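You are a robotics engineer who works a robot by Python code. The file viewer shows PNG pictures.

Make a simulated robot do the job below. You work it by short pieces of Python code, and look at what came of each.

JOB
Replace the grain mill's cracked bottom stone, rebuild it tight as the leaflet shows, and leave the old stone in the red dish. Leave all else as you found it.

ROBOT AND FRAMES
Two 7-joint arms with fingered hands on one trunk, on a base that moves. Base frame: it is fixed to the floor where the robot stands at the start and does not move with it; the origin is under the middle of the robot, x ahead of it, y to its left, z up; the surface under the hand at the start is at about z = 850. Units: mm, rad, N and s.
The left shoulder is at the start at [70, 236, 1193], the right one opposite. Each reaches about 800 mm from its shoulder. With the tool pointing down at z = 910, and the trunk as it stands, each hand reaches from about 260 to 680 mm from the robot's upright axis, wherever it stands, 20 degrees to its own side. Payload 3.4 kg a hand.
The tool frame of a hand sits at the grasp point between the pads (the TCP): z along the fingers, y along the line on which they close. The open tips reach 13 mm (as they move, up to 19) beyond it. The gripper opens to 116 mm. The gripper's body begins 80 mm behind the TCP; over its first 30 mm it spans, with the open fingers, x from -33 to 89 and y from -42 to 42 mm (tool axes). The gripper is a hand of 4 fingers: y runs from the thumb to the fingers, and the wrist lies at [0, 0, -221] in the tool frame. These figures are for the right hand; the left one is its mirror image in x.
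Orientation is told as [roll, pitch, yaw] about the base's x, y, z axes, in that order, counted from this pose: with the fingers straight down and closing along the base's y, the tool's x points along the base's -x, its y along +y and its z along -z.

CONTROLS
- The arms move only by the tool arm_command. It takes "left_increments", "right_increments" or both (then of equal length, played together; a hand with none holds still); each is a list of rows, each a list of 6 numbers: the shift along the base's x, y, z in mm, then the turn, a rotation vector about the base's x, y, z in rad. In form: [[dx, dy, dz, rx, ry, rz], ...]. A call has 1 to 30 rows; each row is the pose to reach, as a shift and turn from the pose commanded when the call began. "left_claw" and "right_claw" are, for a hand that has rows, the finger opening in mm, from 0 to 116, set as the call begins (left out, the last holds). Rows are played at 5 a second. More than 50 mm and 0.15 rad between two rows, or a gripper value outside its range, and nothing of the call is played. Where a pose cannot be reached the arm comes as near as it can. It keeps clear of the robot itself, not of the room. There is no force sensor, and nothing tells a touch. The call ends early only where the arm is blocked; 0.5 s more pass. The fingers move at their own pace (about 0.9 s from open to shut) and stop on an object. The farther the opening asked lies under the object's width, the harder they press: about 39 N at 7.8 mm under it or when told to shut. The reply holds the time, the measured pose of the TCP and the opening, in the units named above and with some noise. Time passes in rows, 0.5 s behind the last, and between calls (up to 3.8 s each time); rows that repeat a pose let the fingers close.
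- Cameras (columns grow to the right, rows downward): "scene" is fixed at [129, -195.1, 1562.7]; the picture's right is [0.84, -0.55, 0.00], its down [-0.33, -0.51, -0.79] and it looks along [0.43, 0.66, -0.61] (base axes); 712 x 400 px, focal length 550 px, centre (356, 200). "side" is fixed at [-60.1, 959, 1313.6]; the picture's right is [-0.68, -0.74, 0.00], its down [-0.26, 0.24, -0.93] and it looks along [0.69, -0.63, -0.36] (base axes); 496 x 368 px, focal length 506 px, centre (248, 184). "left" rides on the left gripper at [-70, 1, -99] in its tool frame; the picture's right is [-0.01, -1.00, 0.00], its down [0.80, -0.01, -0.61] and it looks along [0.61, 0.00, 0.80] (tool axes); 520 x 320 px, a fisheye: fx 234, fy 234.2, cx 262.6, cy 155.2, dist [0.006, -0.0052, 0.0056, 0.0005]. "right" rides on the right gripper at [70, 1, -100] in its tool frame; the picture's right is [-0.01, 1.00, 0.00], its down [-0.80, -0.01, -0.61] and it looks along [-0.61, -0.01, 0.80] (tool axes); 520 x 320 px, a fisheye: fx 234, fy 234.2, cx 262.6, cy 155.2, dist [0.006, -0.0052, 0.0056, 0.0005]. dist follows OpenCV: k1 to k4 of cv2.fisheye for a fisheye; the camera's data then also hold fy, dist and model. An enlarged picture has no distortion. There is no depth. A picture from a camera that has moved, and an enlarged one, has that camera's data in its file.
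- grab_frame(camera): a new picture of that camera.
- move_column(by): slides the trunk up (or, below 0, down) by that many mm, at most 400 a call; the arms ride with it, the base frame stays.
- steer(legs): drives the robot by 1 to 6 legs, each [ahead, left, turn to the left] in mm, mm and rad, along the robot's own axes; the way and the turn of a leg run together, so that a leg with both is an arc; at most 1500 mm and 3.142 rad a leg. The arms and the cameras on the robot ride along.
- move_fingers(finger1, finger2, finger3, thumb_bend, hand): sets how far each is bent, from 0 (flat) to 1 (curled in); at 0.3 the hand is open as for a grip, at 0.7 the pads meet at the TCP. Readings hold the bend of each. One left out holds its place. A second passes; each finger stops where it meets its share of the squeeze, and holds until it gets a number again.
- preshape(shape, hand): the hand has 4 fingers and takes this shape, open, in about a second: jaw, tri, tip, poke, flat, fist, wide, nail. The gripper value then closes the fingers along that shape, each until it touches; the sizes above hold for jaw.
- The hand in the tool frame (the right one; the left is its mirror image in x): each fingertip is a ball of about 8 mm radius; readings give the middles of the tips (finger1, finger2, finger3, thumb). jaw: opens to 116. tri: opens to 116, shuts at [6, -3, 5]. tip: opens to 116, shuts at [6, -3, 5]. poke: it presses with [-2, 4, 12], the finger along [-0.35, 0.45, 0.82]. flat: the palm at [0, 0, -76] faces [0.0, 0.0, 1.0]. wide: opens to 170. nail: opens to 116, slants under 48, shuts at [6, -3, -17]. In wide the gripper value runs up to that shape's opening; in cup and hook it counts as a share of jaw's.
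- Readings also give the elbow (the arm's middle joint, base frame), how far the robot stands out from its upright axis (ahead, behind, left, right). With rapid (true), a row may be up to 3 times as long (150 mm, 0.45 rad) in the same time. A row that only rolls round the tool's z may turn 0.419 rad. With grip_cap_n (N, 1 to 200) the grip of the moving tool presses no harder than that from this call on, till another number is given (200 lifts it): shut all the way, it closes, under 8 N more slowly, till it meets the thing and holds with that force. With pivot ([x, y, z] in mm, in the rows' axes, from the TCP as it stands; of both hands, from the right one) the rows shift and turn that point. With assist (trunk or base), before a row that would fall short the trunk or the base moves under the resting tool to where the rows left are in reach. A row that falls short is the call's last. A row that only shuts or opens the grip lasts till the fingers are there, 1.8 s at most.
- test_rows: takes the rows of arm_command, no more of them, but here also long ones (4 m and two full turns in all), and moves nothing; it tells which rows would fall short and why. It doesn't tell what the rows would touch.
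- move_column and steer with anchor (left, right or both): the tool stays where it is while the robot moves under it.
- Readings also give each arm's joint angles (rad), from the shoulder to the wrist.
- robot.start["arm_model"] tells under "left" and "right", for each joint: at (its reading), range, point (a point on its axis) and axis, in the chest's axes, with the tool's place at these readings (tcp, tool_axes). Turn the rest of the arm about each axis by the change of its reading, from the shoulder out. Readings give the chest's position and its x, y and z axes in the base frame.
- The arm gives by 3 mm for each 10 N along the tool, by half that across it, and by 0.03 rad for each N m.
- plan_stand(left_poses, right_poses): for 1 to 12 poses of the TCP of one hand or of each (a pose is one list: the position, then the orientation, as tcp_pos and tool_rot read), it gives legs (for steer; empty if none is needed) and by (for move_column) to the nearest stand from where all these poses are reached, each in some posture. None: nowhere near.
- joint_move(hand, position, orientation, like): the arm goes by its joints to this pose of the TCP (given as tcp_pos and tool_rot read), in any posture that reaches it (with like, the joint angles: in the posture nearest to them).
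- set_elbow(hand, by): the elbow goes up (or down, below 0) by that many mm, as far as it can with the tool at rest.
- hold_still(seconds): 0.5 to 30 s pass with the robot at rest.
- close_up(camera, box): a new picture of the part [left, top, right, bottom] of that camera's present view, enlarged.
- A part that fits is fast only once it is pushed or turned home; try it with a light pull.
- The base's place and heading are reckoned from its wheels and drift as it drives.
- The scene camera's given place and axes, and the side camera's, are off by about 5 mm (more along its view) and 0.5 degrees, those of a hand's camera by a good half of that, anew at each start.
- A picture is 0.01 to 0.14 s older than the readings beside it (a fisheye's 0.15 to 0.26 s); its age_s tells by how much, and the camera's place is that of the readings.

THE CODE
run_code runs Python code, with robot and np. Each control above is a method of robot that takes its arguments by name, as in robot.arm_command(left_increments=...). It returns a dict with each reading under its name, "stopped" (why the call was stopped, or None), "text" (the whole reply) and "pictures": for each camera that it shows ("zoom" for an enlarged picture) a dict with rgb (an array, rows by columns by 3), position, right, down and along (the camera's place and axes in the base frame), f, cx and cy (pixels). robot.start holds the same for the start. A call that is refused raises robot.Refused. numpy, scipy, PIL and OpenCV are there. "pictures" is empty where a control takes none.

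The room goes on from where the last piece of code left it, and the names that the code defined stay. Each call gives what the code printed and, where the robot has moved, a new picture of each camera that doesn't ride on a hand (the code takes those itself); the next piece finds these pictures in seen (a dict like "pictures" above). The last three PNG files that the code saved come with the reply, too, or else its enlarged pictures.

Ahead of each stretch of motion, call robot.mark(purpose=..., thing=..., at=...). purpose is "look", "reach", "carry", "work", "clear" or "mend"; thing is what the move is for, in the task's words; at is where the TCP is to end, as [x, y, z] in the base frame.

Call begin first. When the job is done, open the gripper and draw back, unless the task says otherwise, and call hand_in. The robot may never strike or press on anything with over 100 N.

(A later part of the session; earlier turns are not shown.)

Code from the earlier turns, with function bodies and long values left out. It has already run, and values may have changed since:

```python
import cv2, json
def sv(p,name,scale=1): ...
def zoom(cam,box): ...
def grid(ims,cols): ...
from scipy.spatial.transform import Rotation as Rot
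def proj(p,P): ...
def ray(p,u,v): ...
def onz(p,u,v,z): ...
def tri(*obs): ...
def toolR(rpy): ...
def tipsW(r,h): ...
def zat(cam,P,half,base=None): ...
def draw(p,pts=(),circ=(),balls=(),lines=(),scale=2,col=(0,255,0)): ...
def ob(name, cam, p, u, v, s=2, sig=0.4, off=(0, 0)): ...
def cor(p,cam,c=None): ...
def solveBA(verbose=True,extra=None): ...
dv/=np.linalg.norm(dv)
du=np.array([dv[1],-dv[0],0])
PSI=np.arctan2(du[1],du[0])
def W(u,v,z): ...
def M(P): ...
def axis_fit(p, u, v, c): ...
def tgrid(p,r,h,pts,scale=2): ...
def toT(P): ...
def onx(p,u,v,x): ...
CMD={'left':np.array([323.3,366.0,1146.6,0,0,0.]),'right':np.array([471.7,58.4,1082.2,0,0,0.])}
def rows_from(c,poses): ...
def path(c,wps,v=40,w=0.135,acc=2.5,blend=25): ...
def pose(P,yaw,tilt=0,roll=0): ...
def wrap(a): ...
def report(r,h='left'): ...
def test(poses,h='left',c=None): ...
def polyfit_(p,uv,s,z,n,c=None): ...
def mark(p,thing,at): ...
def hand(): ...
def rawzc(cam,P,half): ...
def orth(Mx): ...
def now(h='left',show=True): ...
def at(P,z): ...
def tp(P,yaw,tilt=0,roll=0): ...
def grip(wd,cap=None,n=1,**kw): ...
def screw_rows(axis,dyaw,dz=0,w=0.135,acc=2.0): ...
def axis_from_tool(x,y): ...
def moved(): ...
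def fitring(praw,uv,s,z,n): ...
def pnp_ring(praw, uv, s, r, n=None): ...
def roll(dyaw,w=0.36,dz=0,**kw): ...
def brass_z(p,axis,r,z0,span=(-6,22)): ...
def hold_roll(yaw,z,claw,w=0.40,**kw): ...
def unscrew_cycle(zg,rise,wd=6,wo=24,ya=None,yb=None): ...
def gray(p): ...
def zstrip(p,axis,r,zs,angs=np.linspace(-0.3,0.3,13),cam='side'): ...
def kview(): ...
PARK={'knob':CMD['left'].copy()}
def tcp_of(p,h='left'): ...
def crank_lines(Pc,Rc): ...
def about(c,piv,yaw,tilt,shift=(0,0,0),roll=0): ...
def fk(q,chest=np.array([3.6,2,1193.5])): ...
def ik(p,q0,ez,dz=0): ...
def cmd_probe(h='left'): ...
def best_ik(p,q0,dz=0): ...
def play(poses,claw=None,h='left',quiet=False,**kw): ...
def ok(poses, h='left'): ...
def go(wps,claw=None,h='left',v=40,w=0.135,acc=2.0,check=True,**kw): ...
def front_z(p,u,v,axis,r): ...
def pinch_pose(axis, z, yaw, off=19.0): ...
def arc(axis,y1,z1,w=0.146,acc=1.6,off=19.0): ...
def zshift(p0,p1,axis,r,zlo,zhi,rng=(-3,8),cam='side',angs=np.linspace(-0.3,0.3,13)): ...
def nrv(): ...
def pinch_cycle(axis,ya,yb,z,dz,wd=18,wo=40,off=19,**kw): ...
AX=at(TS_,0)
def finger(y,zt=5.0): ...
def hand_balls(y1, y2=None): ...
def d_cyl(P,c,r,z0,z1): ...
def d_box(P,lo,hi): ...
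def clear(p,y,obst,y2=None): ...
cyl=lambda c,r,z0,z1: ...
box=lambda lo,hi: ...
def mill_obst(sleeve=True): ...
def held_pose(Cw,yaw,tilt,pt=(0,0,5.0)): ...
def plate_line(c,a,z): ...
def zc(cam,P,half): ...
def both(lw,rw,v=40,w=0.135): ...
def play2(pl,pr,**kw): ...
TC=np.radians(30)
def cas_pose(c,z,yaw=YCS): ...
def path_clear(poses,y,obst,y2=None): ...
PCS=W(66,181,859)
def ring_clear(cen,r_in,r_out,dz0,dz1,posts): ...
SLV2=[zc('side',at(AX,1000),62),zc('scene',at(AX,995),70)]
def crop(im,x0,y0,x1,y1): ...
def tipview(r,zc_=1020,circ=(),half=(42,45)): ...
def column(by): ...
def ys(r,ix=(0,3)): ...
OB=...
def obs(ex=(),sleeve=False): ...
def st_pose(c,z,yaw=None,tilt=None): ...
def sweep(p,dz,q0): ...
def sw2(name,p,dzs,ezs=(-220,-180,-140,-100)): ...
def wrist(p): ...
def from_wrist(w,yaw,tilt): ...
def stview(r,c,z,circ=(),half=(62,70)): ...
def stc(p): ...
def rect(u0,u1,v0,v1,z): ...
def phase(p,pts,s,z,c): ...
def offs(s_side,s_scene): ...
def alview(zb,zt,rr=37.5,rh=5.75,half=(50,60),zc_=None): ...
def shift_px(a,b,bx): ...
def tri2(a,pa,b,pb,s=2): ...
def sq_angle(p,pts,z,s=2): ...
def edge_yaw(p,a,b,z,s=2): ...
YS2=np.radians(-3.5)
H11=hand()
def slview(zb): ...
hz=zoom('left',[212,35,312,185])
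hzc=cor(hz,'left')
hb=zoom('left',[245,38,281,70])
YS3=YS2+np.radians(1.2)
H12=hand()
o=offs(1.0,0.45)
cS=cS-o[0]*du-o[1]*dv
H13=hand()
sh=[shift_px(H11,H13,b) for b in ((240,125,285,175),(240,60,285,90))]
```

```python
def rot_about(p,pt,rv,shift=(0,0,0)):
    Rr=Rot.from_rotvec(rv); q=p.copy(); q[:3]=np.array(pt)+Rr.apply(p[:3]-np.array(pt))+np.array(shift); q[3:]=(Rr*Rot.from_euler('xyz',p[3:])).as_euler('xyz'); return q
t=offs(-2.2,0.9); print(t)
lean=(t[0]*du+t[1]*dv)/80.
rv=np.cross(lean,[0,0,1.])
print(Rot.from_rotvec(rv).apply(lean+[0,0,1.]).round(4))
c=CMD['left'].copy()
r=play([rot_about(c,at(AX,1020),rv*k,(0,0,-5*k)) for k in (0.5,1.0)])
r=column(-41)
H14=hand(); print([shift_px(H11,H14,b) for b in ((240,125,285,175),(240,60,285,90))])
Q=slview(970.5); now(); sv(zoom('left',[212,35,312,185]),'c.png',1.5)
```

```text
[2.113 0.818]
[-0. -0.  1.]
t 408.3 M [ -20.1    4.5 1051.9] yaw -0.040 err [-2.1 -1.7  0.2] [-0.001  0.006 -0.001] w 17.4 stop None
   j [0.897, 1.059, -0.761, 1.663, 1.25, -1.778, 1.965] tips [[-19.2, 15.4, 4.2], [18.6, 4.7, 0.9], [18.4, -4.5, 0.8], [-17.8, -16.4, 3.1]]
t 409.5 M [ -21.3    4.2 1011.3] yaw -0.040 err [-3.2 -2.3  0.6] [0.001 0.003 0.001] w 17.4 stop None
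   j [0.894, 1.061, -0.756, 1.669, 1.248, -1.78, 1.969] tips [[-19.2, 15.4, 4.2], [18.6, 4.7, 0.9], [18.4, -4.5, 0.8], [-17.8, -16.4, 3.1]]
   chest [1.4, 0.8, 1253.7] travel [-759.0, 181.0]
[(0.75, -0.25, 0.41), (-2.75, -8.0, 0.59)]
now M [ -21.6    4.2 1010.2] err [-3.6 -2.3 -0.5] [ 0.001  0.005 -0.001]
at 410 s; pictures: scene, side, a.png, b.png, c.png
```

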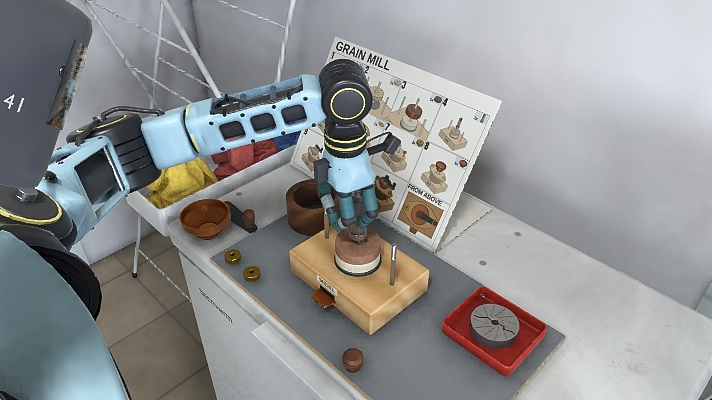

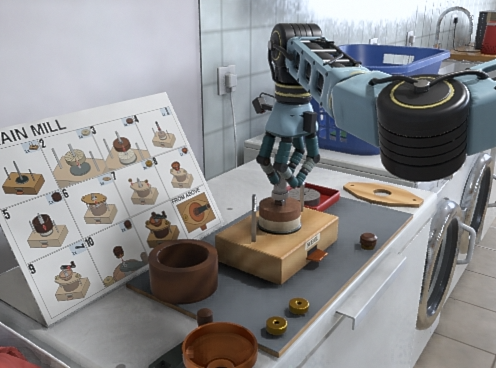

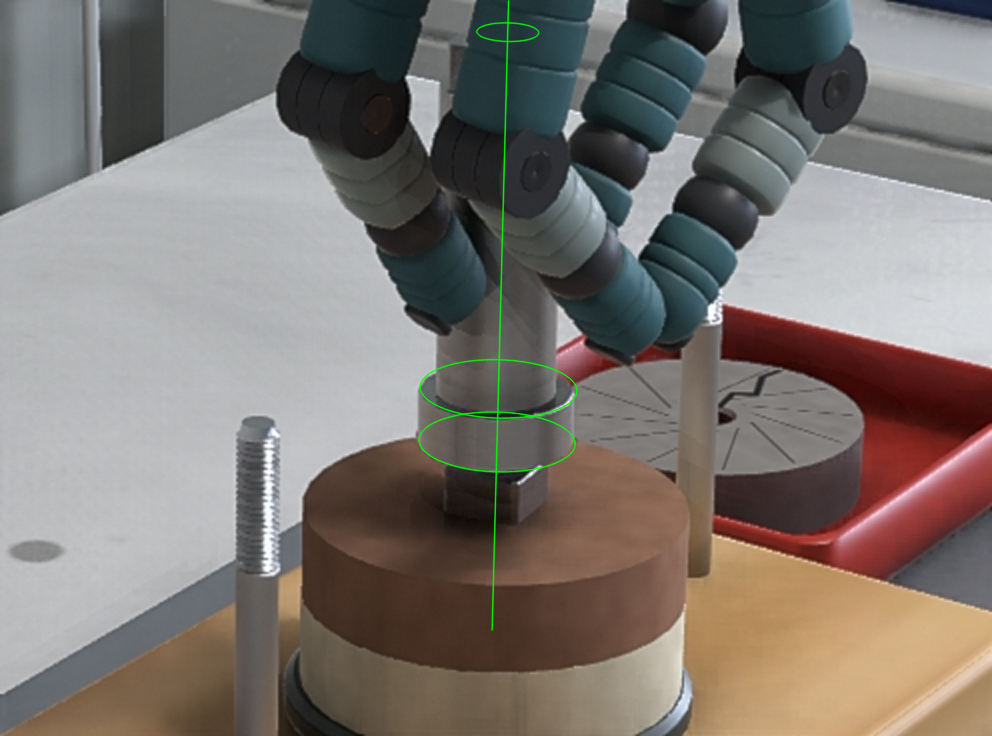

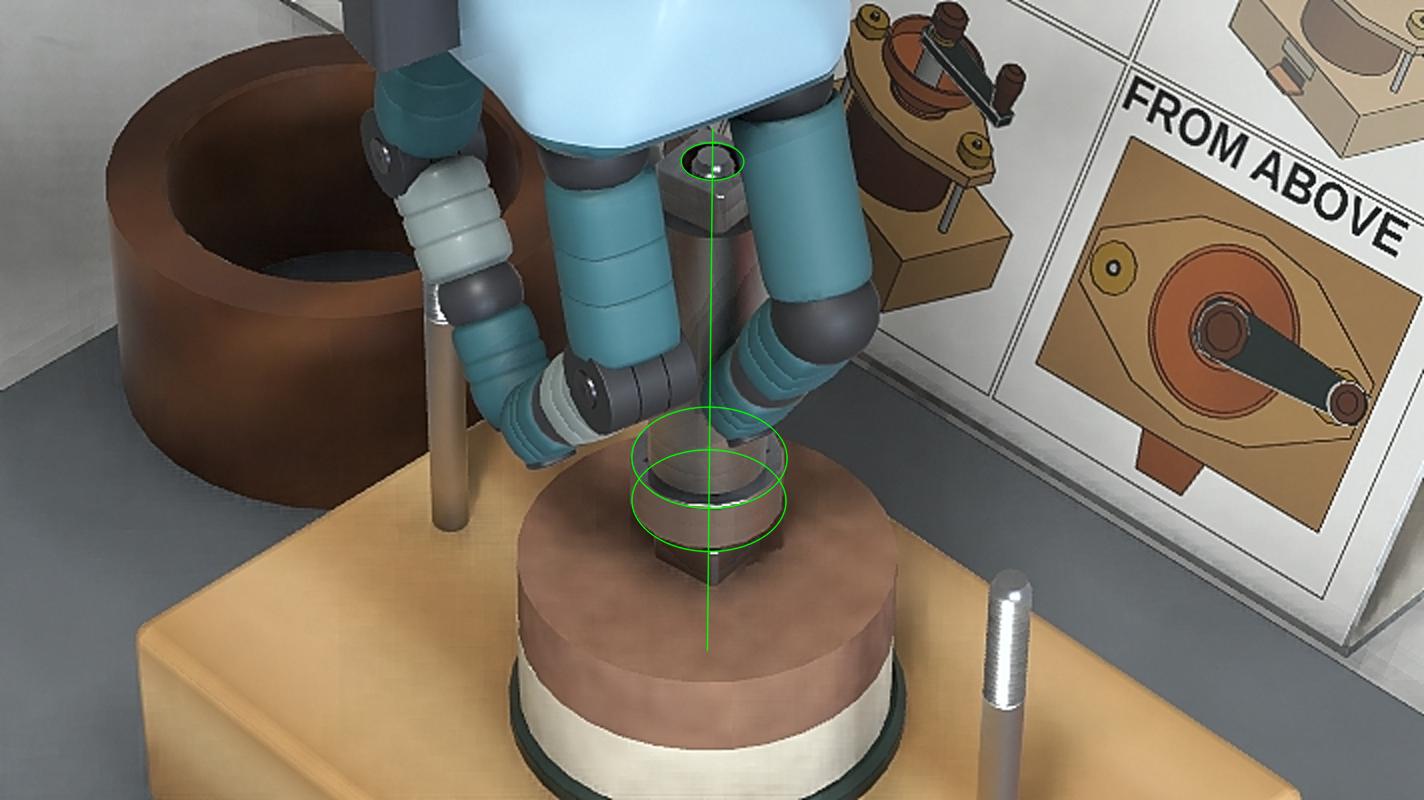

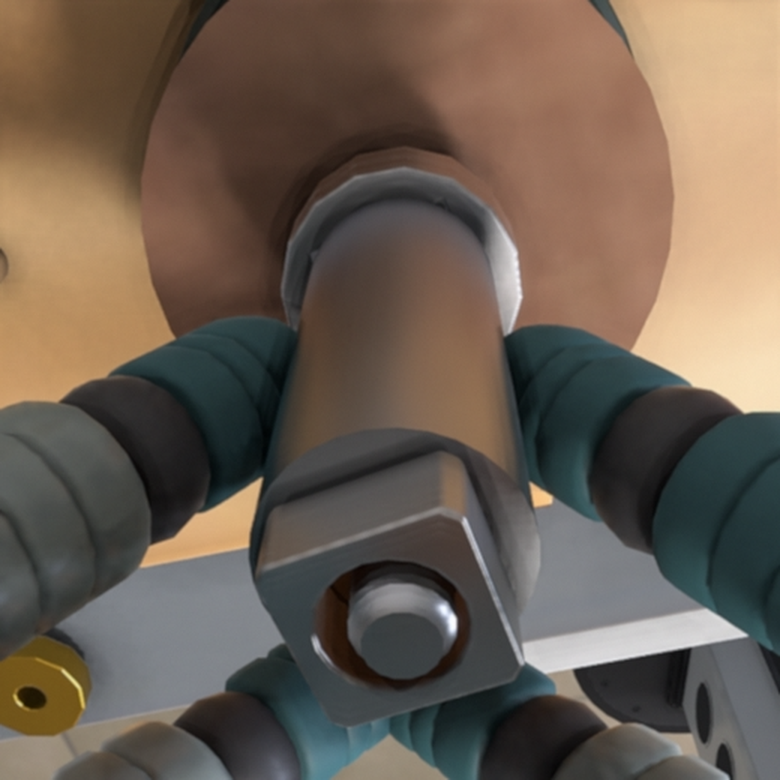

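```python
r=column(-12)
Q=slview(958.5); now()
```

```text
t 410.4 M [ -20.2    5.2 1005. ] yaw -0.040 err [-2.4 -1.1  6.3] [ 0.    -0.007  0.002] w 17.8 stop None
   j [0.897, 1.063, -0.749, 1.669, 1.248, -1.782, 1.967] tips [[-19.2, 15.4, 4.2], [18.6, 4.7, 0.9], [18.4, -4.5, 0.8], [-17.8, -16.4, 3.1]]
   chest [0.1, -1.0, 1241.4] travel [-747.0, 193.0]
now M [ -21.4    5.4 1005.5] err [-3.7 -1.1  6.8] [ 0.003 -0.007  0.001]
at 410 s; pictures: scene, side, a.png, b.png
```

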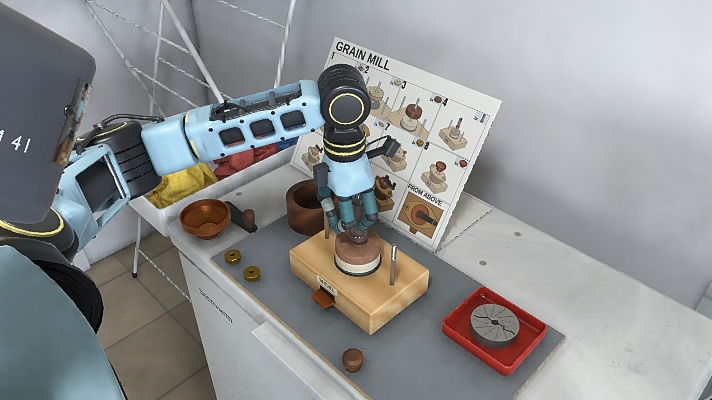

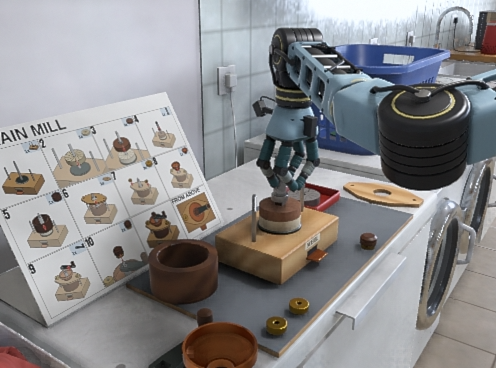

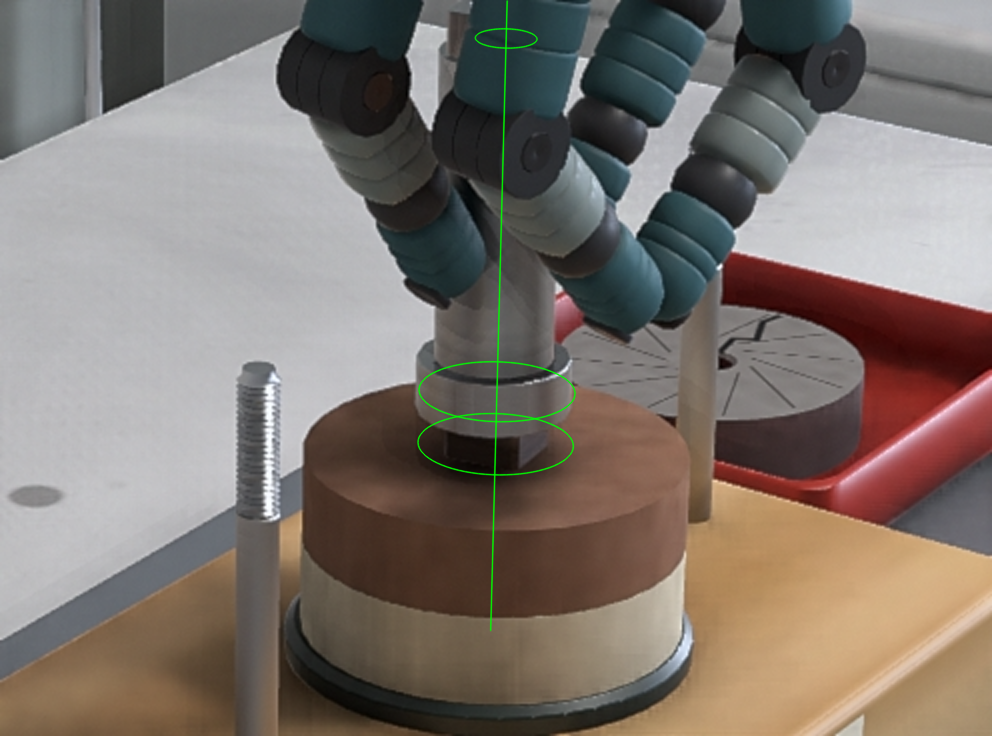

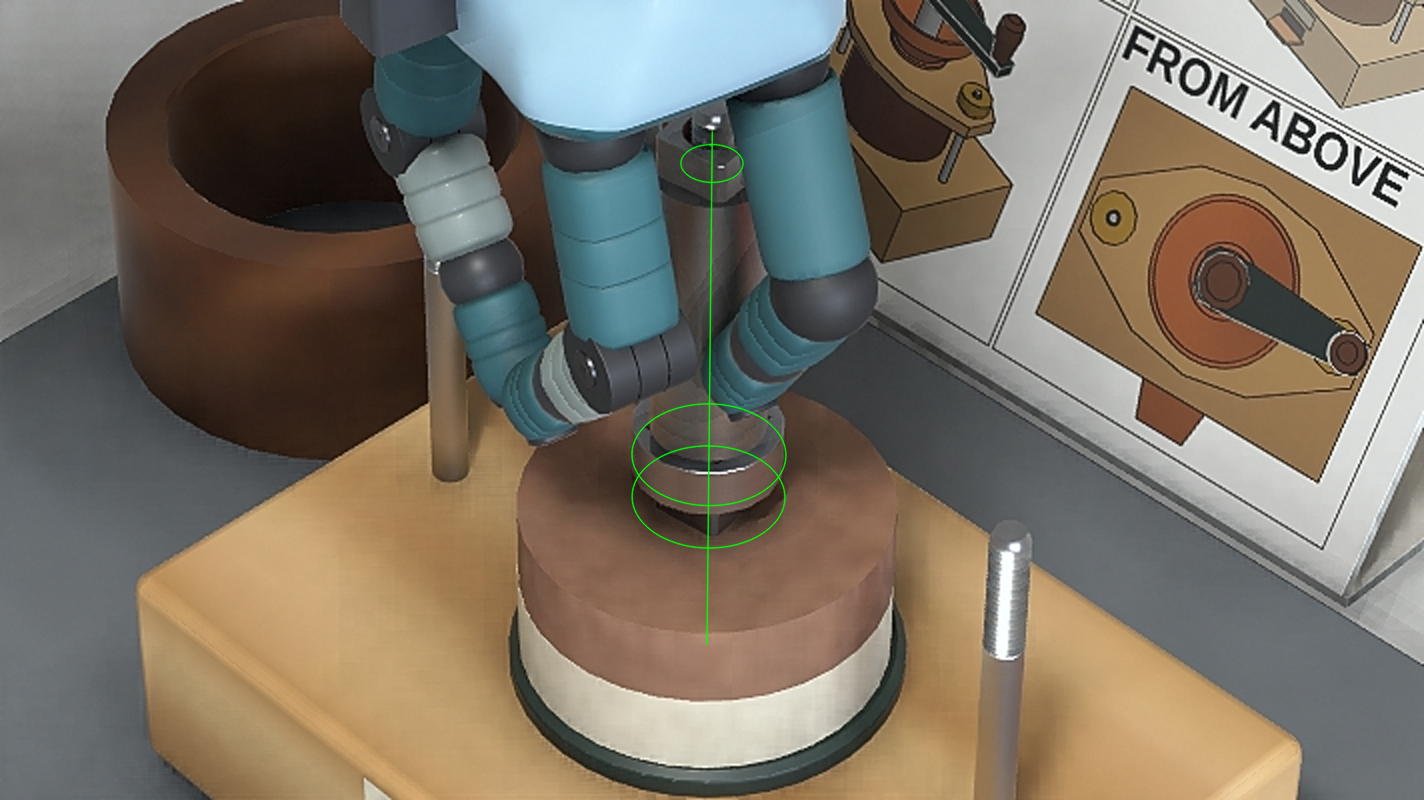

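```python
Z1=zc('scene',at(AX,966),20); Z2=zc('side',at(AX,966),20); Z3=zc('scene',at(AX,1045),20)
sv(Z1,'a.png',1.5); sv(Z2,'b.png',2); 
hz=zoom('left',[232,115,292,185]); sv({'rgb':grid([hz['rgb'],cv2.resize(Z3['rgb'],(926,520))[:,200:720]],2)},'c.png',1.5); print(hz['rgb'].shape)
```

```text
(520, 520, 3)
at 410 s; pictures: a.png, b.png, c.png
```

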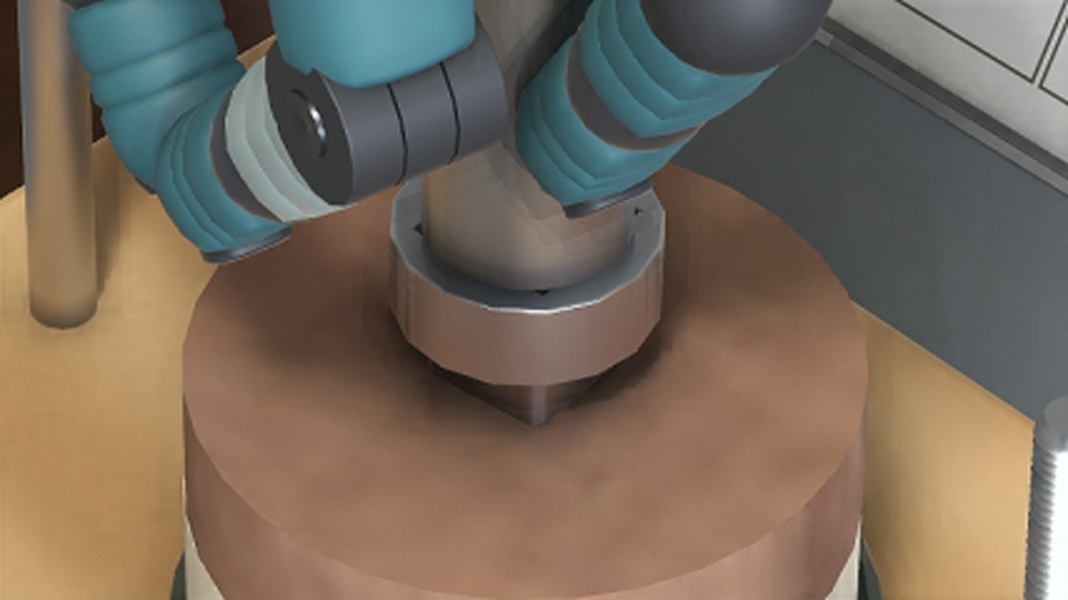

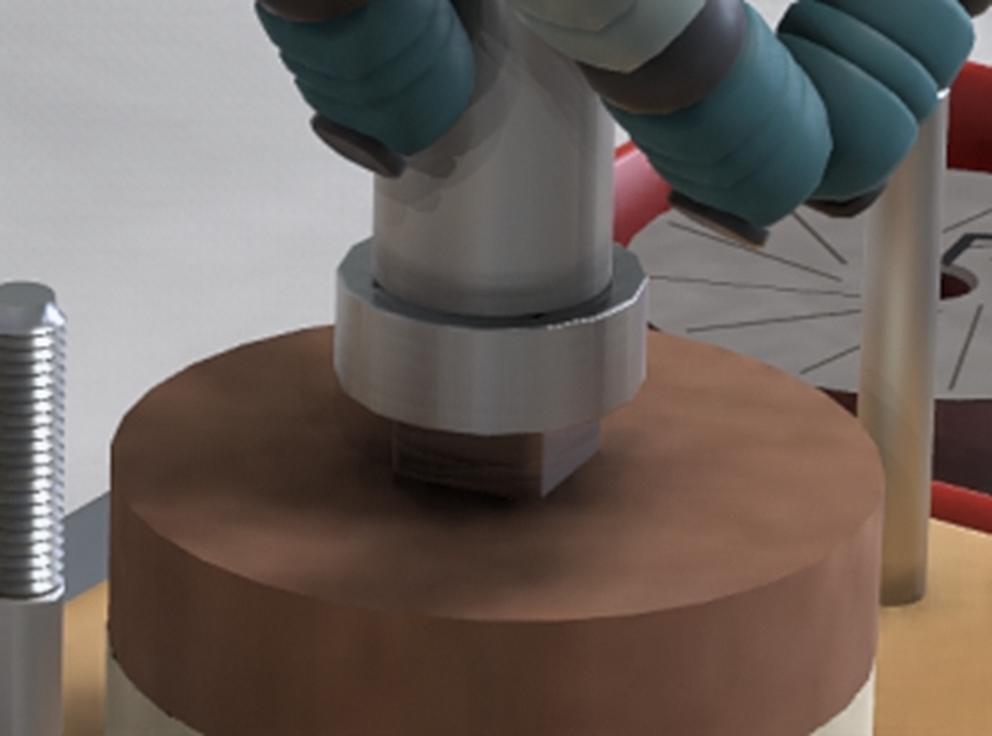

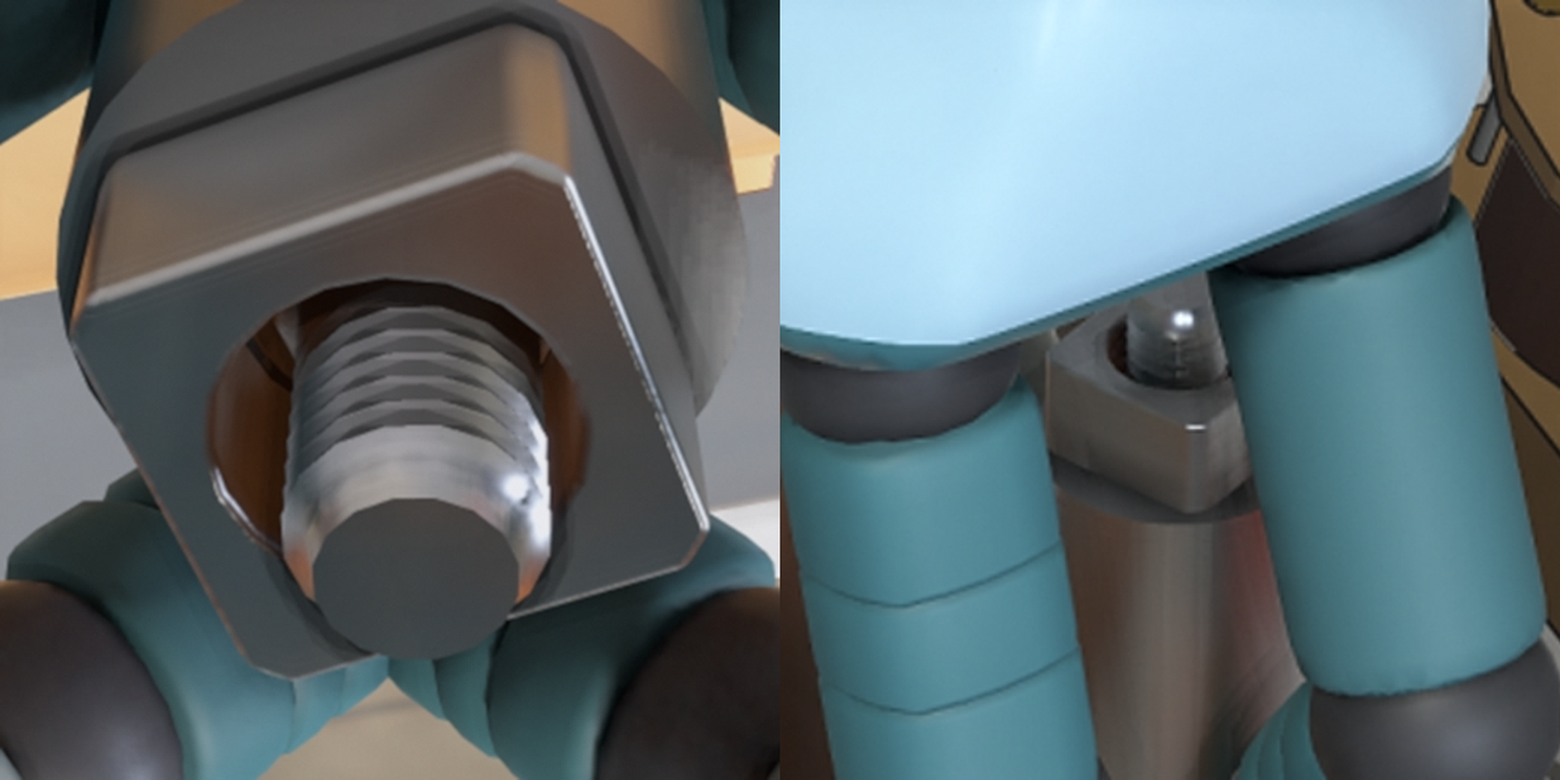

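```python
c=CMD['left'].copy()
lean=(-0.2*du+1.0*dv)/80.; rv=np.cross(lean,[0,0,1.])
def pz(k,dz,yw=0): return rot_about(rot_about(c,at(AX,958),rv*k,(0,0,dz)),at(AX,958),[0,0,np.radians(yw)])
mark('mend','drive sleeve',c)
r=play([pz(0.3,5),pz(1,9),pz(1,9),pz(1,6.5),pz(1,4.5,1.0),pz(1,3,-1.0),pz(1,2.5,0)])
Q=slview(961); now(); sv(zoom('left',[232,115,292,185]),'c.png',1.5)
```

```text
t 412.2 M [-20.8   4.9 999.6] yaw -0.041 err [-3.1 -1.  -1.7] [ 0.005  0.006 -0.006] w 17.4 stop None
   j [0.902, 1.049, -0.761, 1.667, 1.234, -1.799, 1.967] tips [[-18.9, 13.9, 3.7], [18.6, 4.7, 0.9], [18.4, -4.5, 0.8], [-16.8, -17.2, 3.9]]
now M [ -21.8    3.7 1000.4] err [-3.9 -2.3 -0.9] [ 0.006  0.007 -0.007]
at 412 s; pictures: scene, side, a.png, b.png, c.png
```

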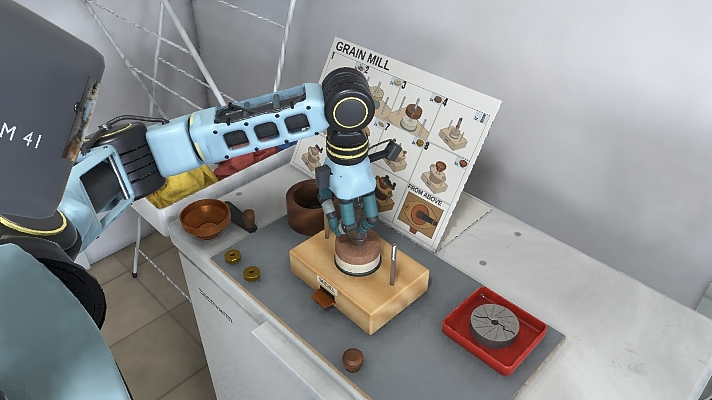

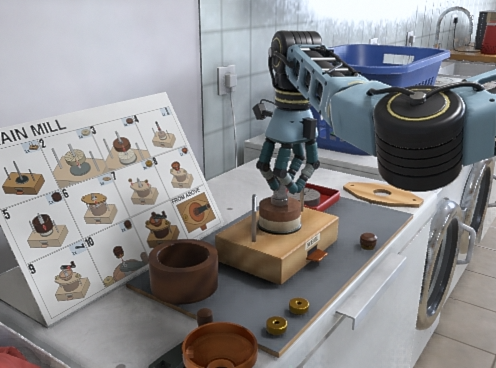

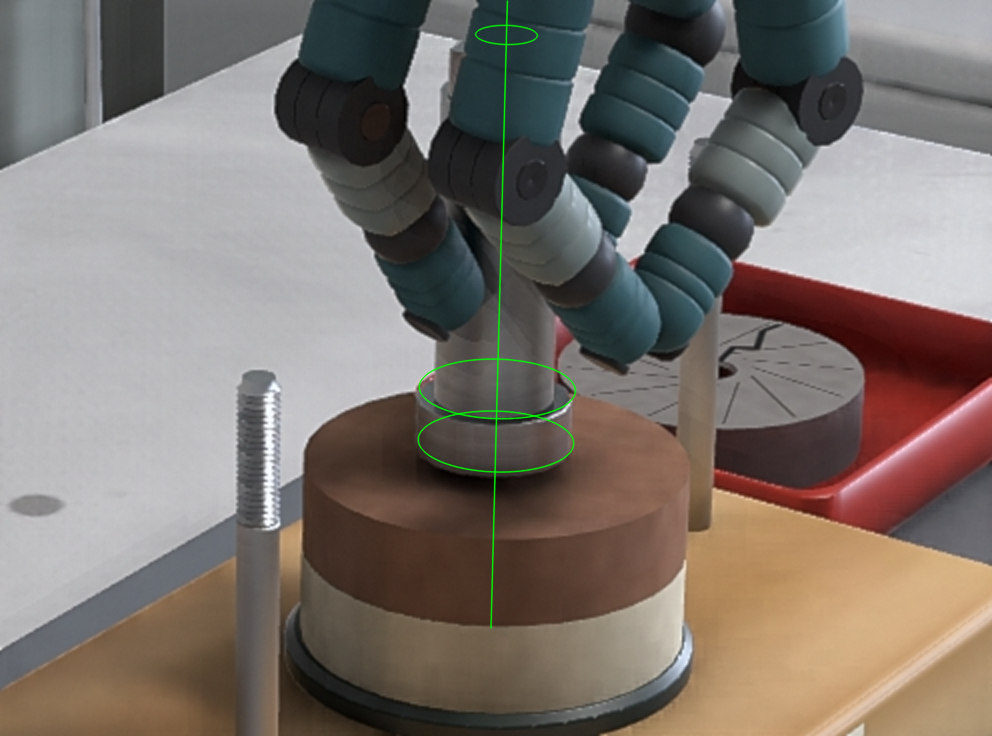

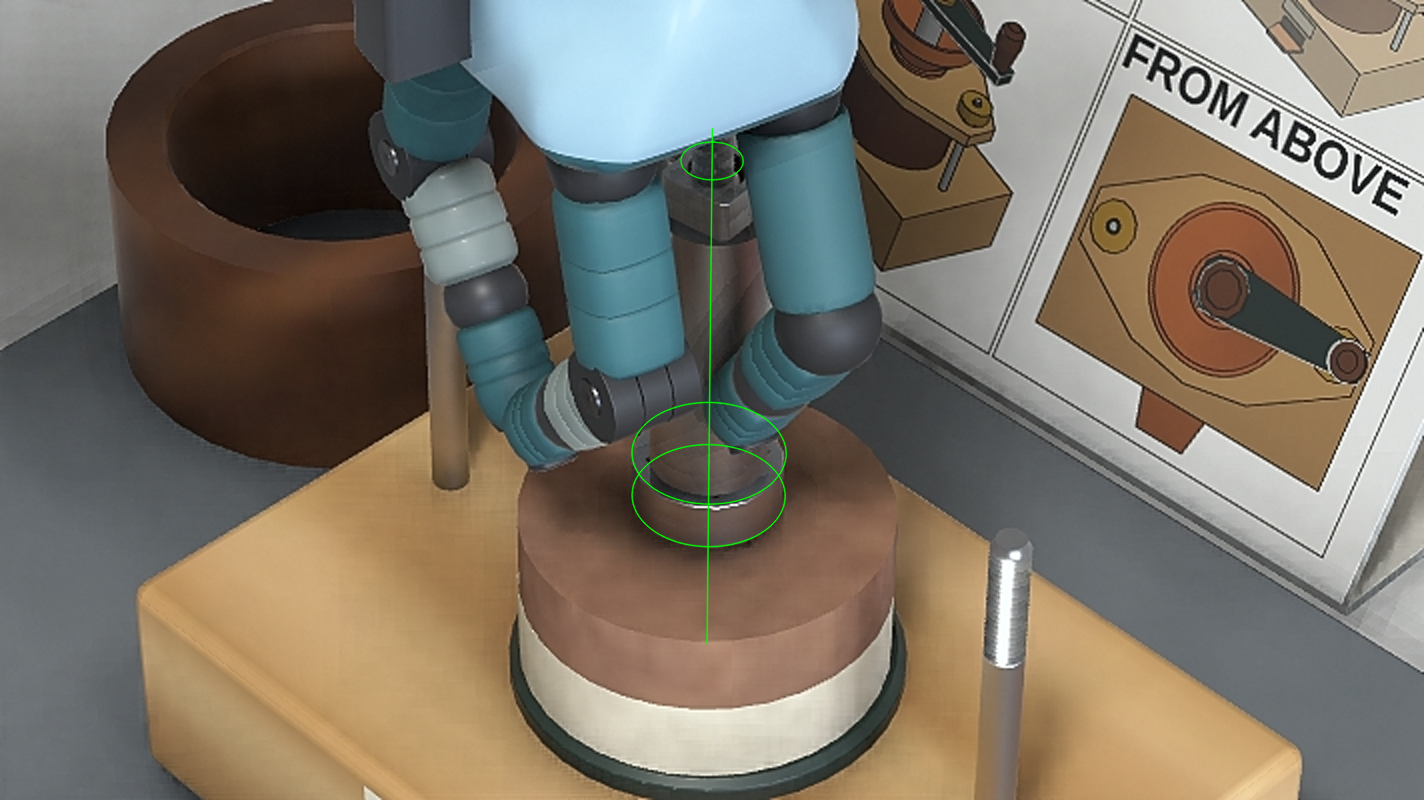

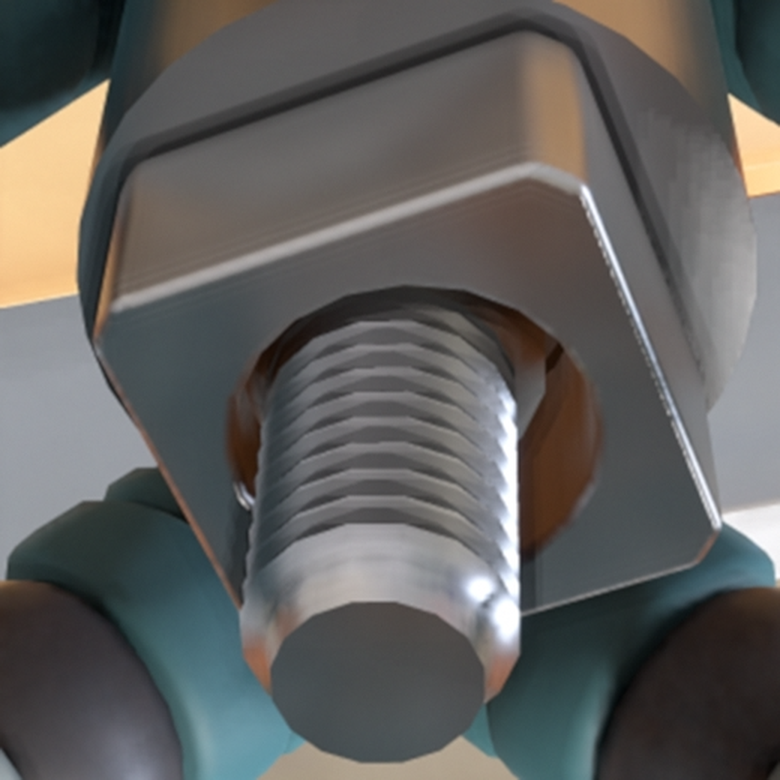

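```python
print(np.degrees(TC),M(PCS),PARK['casing'],M(cas_pose(PCS,902.3,PSI)[:3]))
C1=zc('side',at(PCS,890),60); C2=zc('scene',at(PCS,890),65)
cc=[(at(PCS,917),55),(at(PCS,917),43),(at(PCS,859),55)]
sv({'rgb':draw(C1,circ=cc,scale=2)},'a.png'); sv({'rgb':draw(C2,circ=cc,scale=2)},'b.png')
```

```text
29.999999999999996 [ 66. 181. 859.] [532.711 556.566 906.63    0.     -0.524   0.215] [ 63.5  181.   906.63]
at 412 s; pictures: a.png, b.png
```

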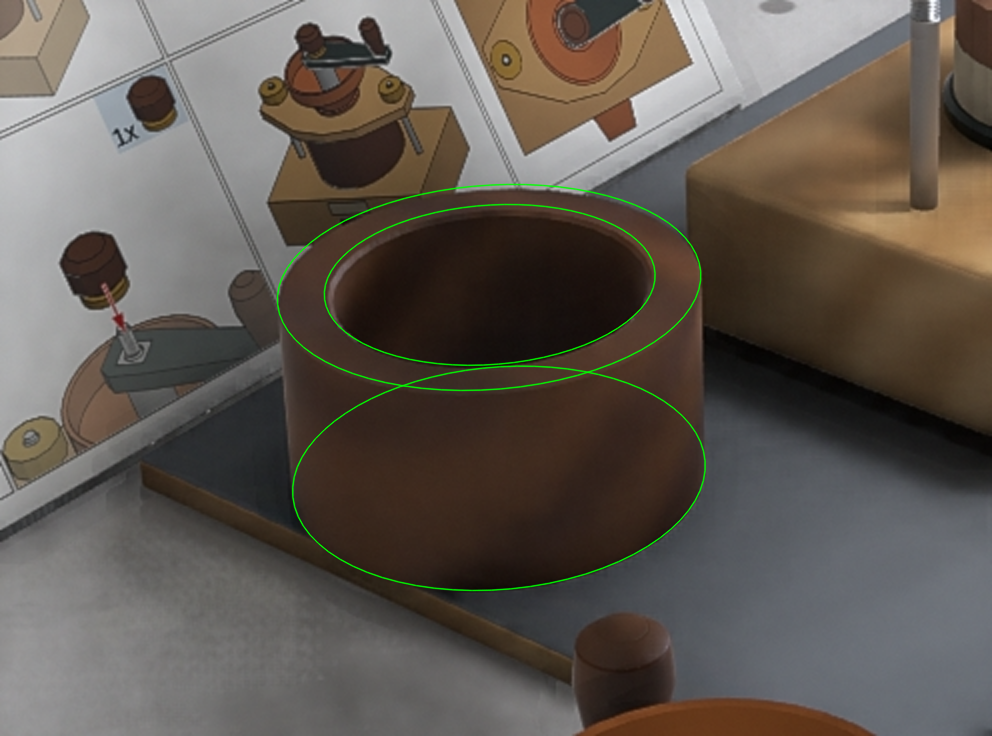

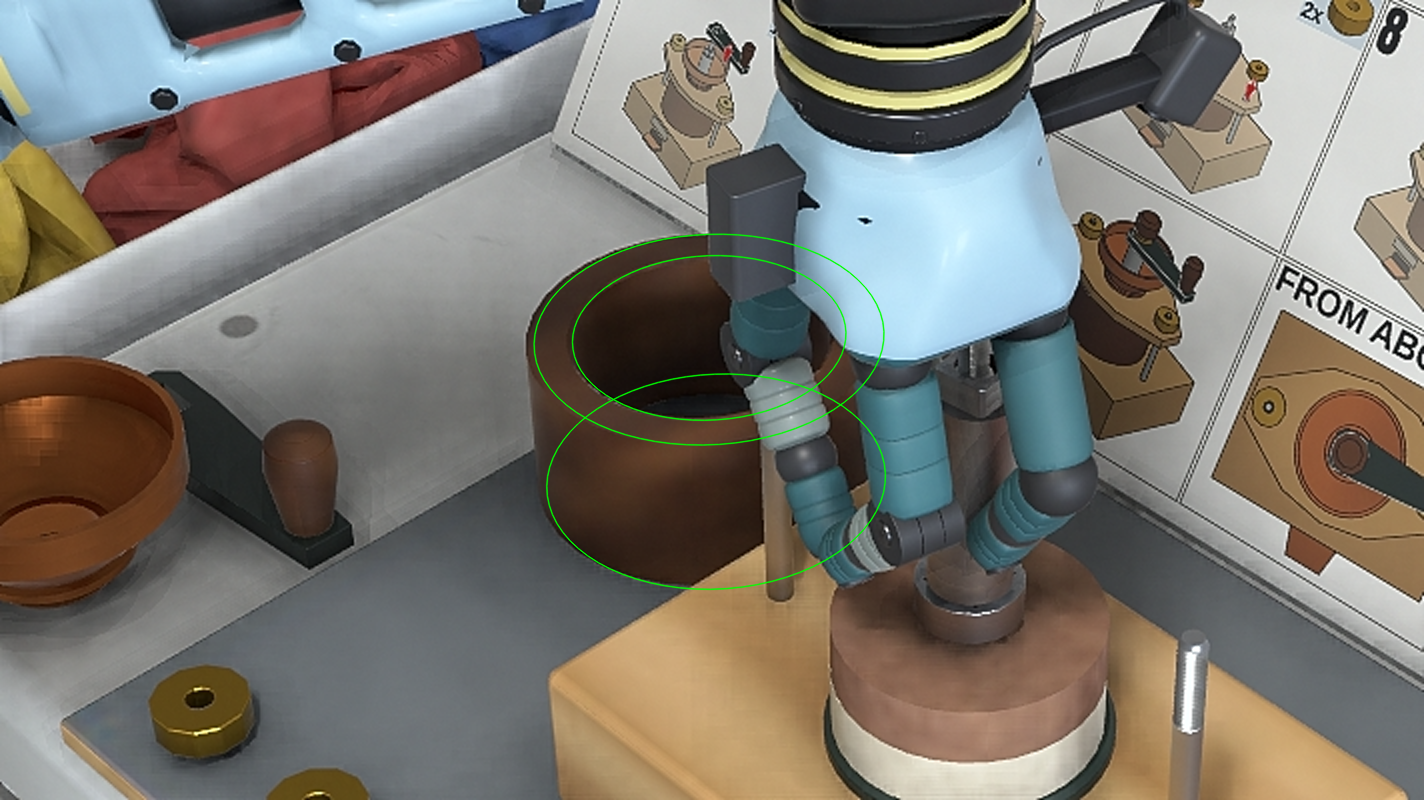

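```python
mark('carry','drive sleeve',pz(0.6,0.8))
r=play([pz(0.6,0.8)])
SLV_SET=CMD['left'].copy()
OB.pop('sleeve',None)
PCSr=PCS-1.2*du+1.75*dv; OB['casing']=cyl(PCSr,55,859,917)
c0=CMD['left'].copy(); w1=pinch_pose(cS,1078,YS3)
gC=cas_pose(PCSr+[2,1,0],902.3,PSI); ab=cas_pose(PCSr+[2,1,0],945,PSI); w2=cas_pose(W(40,130,0),1060,PSI); w2[4]=-0.35
wps=[(w1,30),(w2,40),(ab,32)]
pp=[c0,c0]+path(c0,wps,40,0.135,2.0)
stones=[('stones',cyl(AX,37.5,921,958.3),None),('seat',cyl(AX,41,914,920.6),None)]
print(len(pp),path_clear(pp,66,obs(sleeve=True)+stones)[:5]); assert ok(pp)
mark('reach','casing ring',gC)
r=play(pp,claw=116)
T=tipsW(r,'left'); print(M(T.mean(0)).round(1),M(PCSr).round(1))
h=hand(); a=draw(cor(h,'left'),balls=[(t,8) for t in T],circ=[(at(PCSr,917),55)],scale=3); sv({'rgb':a},'c.png'); now(); print(r['left_elbow'])
SLV3=[zc('side',at(AX,1000),62),zc('scene',at(AX,995),70)]
sv({'rgb':grid([SLV2[0]['rgb'],SLV3[0]['rgb']],2)},'a.png',1.6); sv({'rgb':grid([SLV2[1]['rgb'][:,200:550],SLV3[1]['rgb'][:,200:550]],2)},'b.png',2)
```

```text
t 412.8 M [-20.5   4.1 998.6] yaw -0.040 err [-2.6 -1.9 -0.9] [0.005 0.002 0.002] w 17.4 stop None
   j [0.894, 1.054, -0.757, 1.67, 1.236, -1.789, 1.976] tips [[-18.9, 13.9, 3.7], [18.6, 4.7, 0.9], [18.4, -4.5, 0.8], [-16.8, -17.2, 3.9]]
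15 [(5.9, 'spindle', 'tip'), (6.6, 'studL', 'tip'), (7.5, 'studR', 'tip'), (14.0, 'casing', 'tip'), (15.0, 'sleeve', 'tip')]
t 417.3 M [ 63.6 183.2 946.8] yaw 0.215 err [-0.9 -0.3 -2.5] [0.002 0.005 0.001] w 116.0 stop None
   j [0.686, 1.414, -0.873, 1.443, 1.33, -0.871, 1.843] tips [[-19.3, 65.7, 5.2], [18.4, 65.1, 4.9], [19.0, -65.6, 4.8], [-17.8, -65.9, 5.1]]
[ 66.  183.  942.4] [ 64.8 182.8 859. ]
now M [ 61.5 183.  947.9] err [-2.9 -0.9 -1.4] [0.005 0.006 0.003]
[124.2, 501.8, 1202.4]
at 417 s; pictures: scene, side, c.png, a.png, b.png
```

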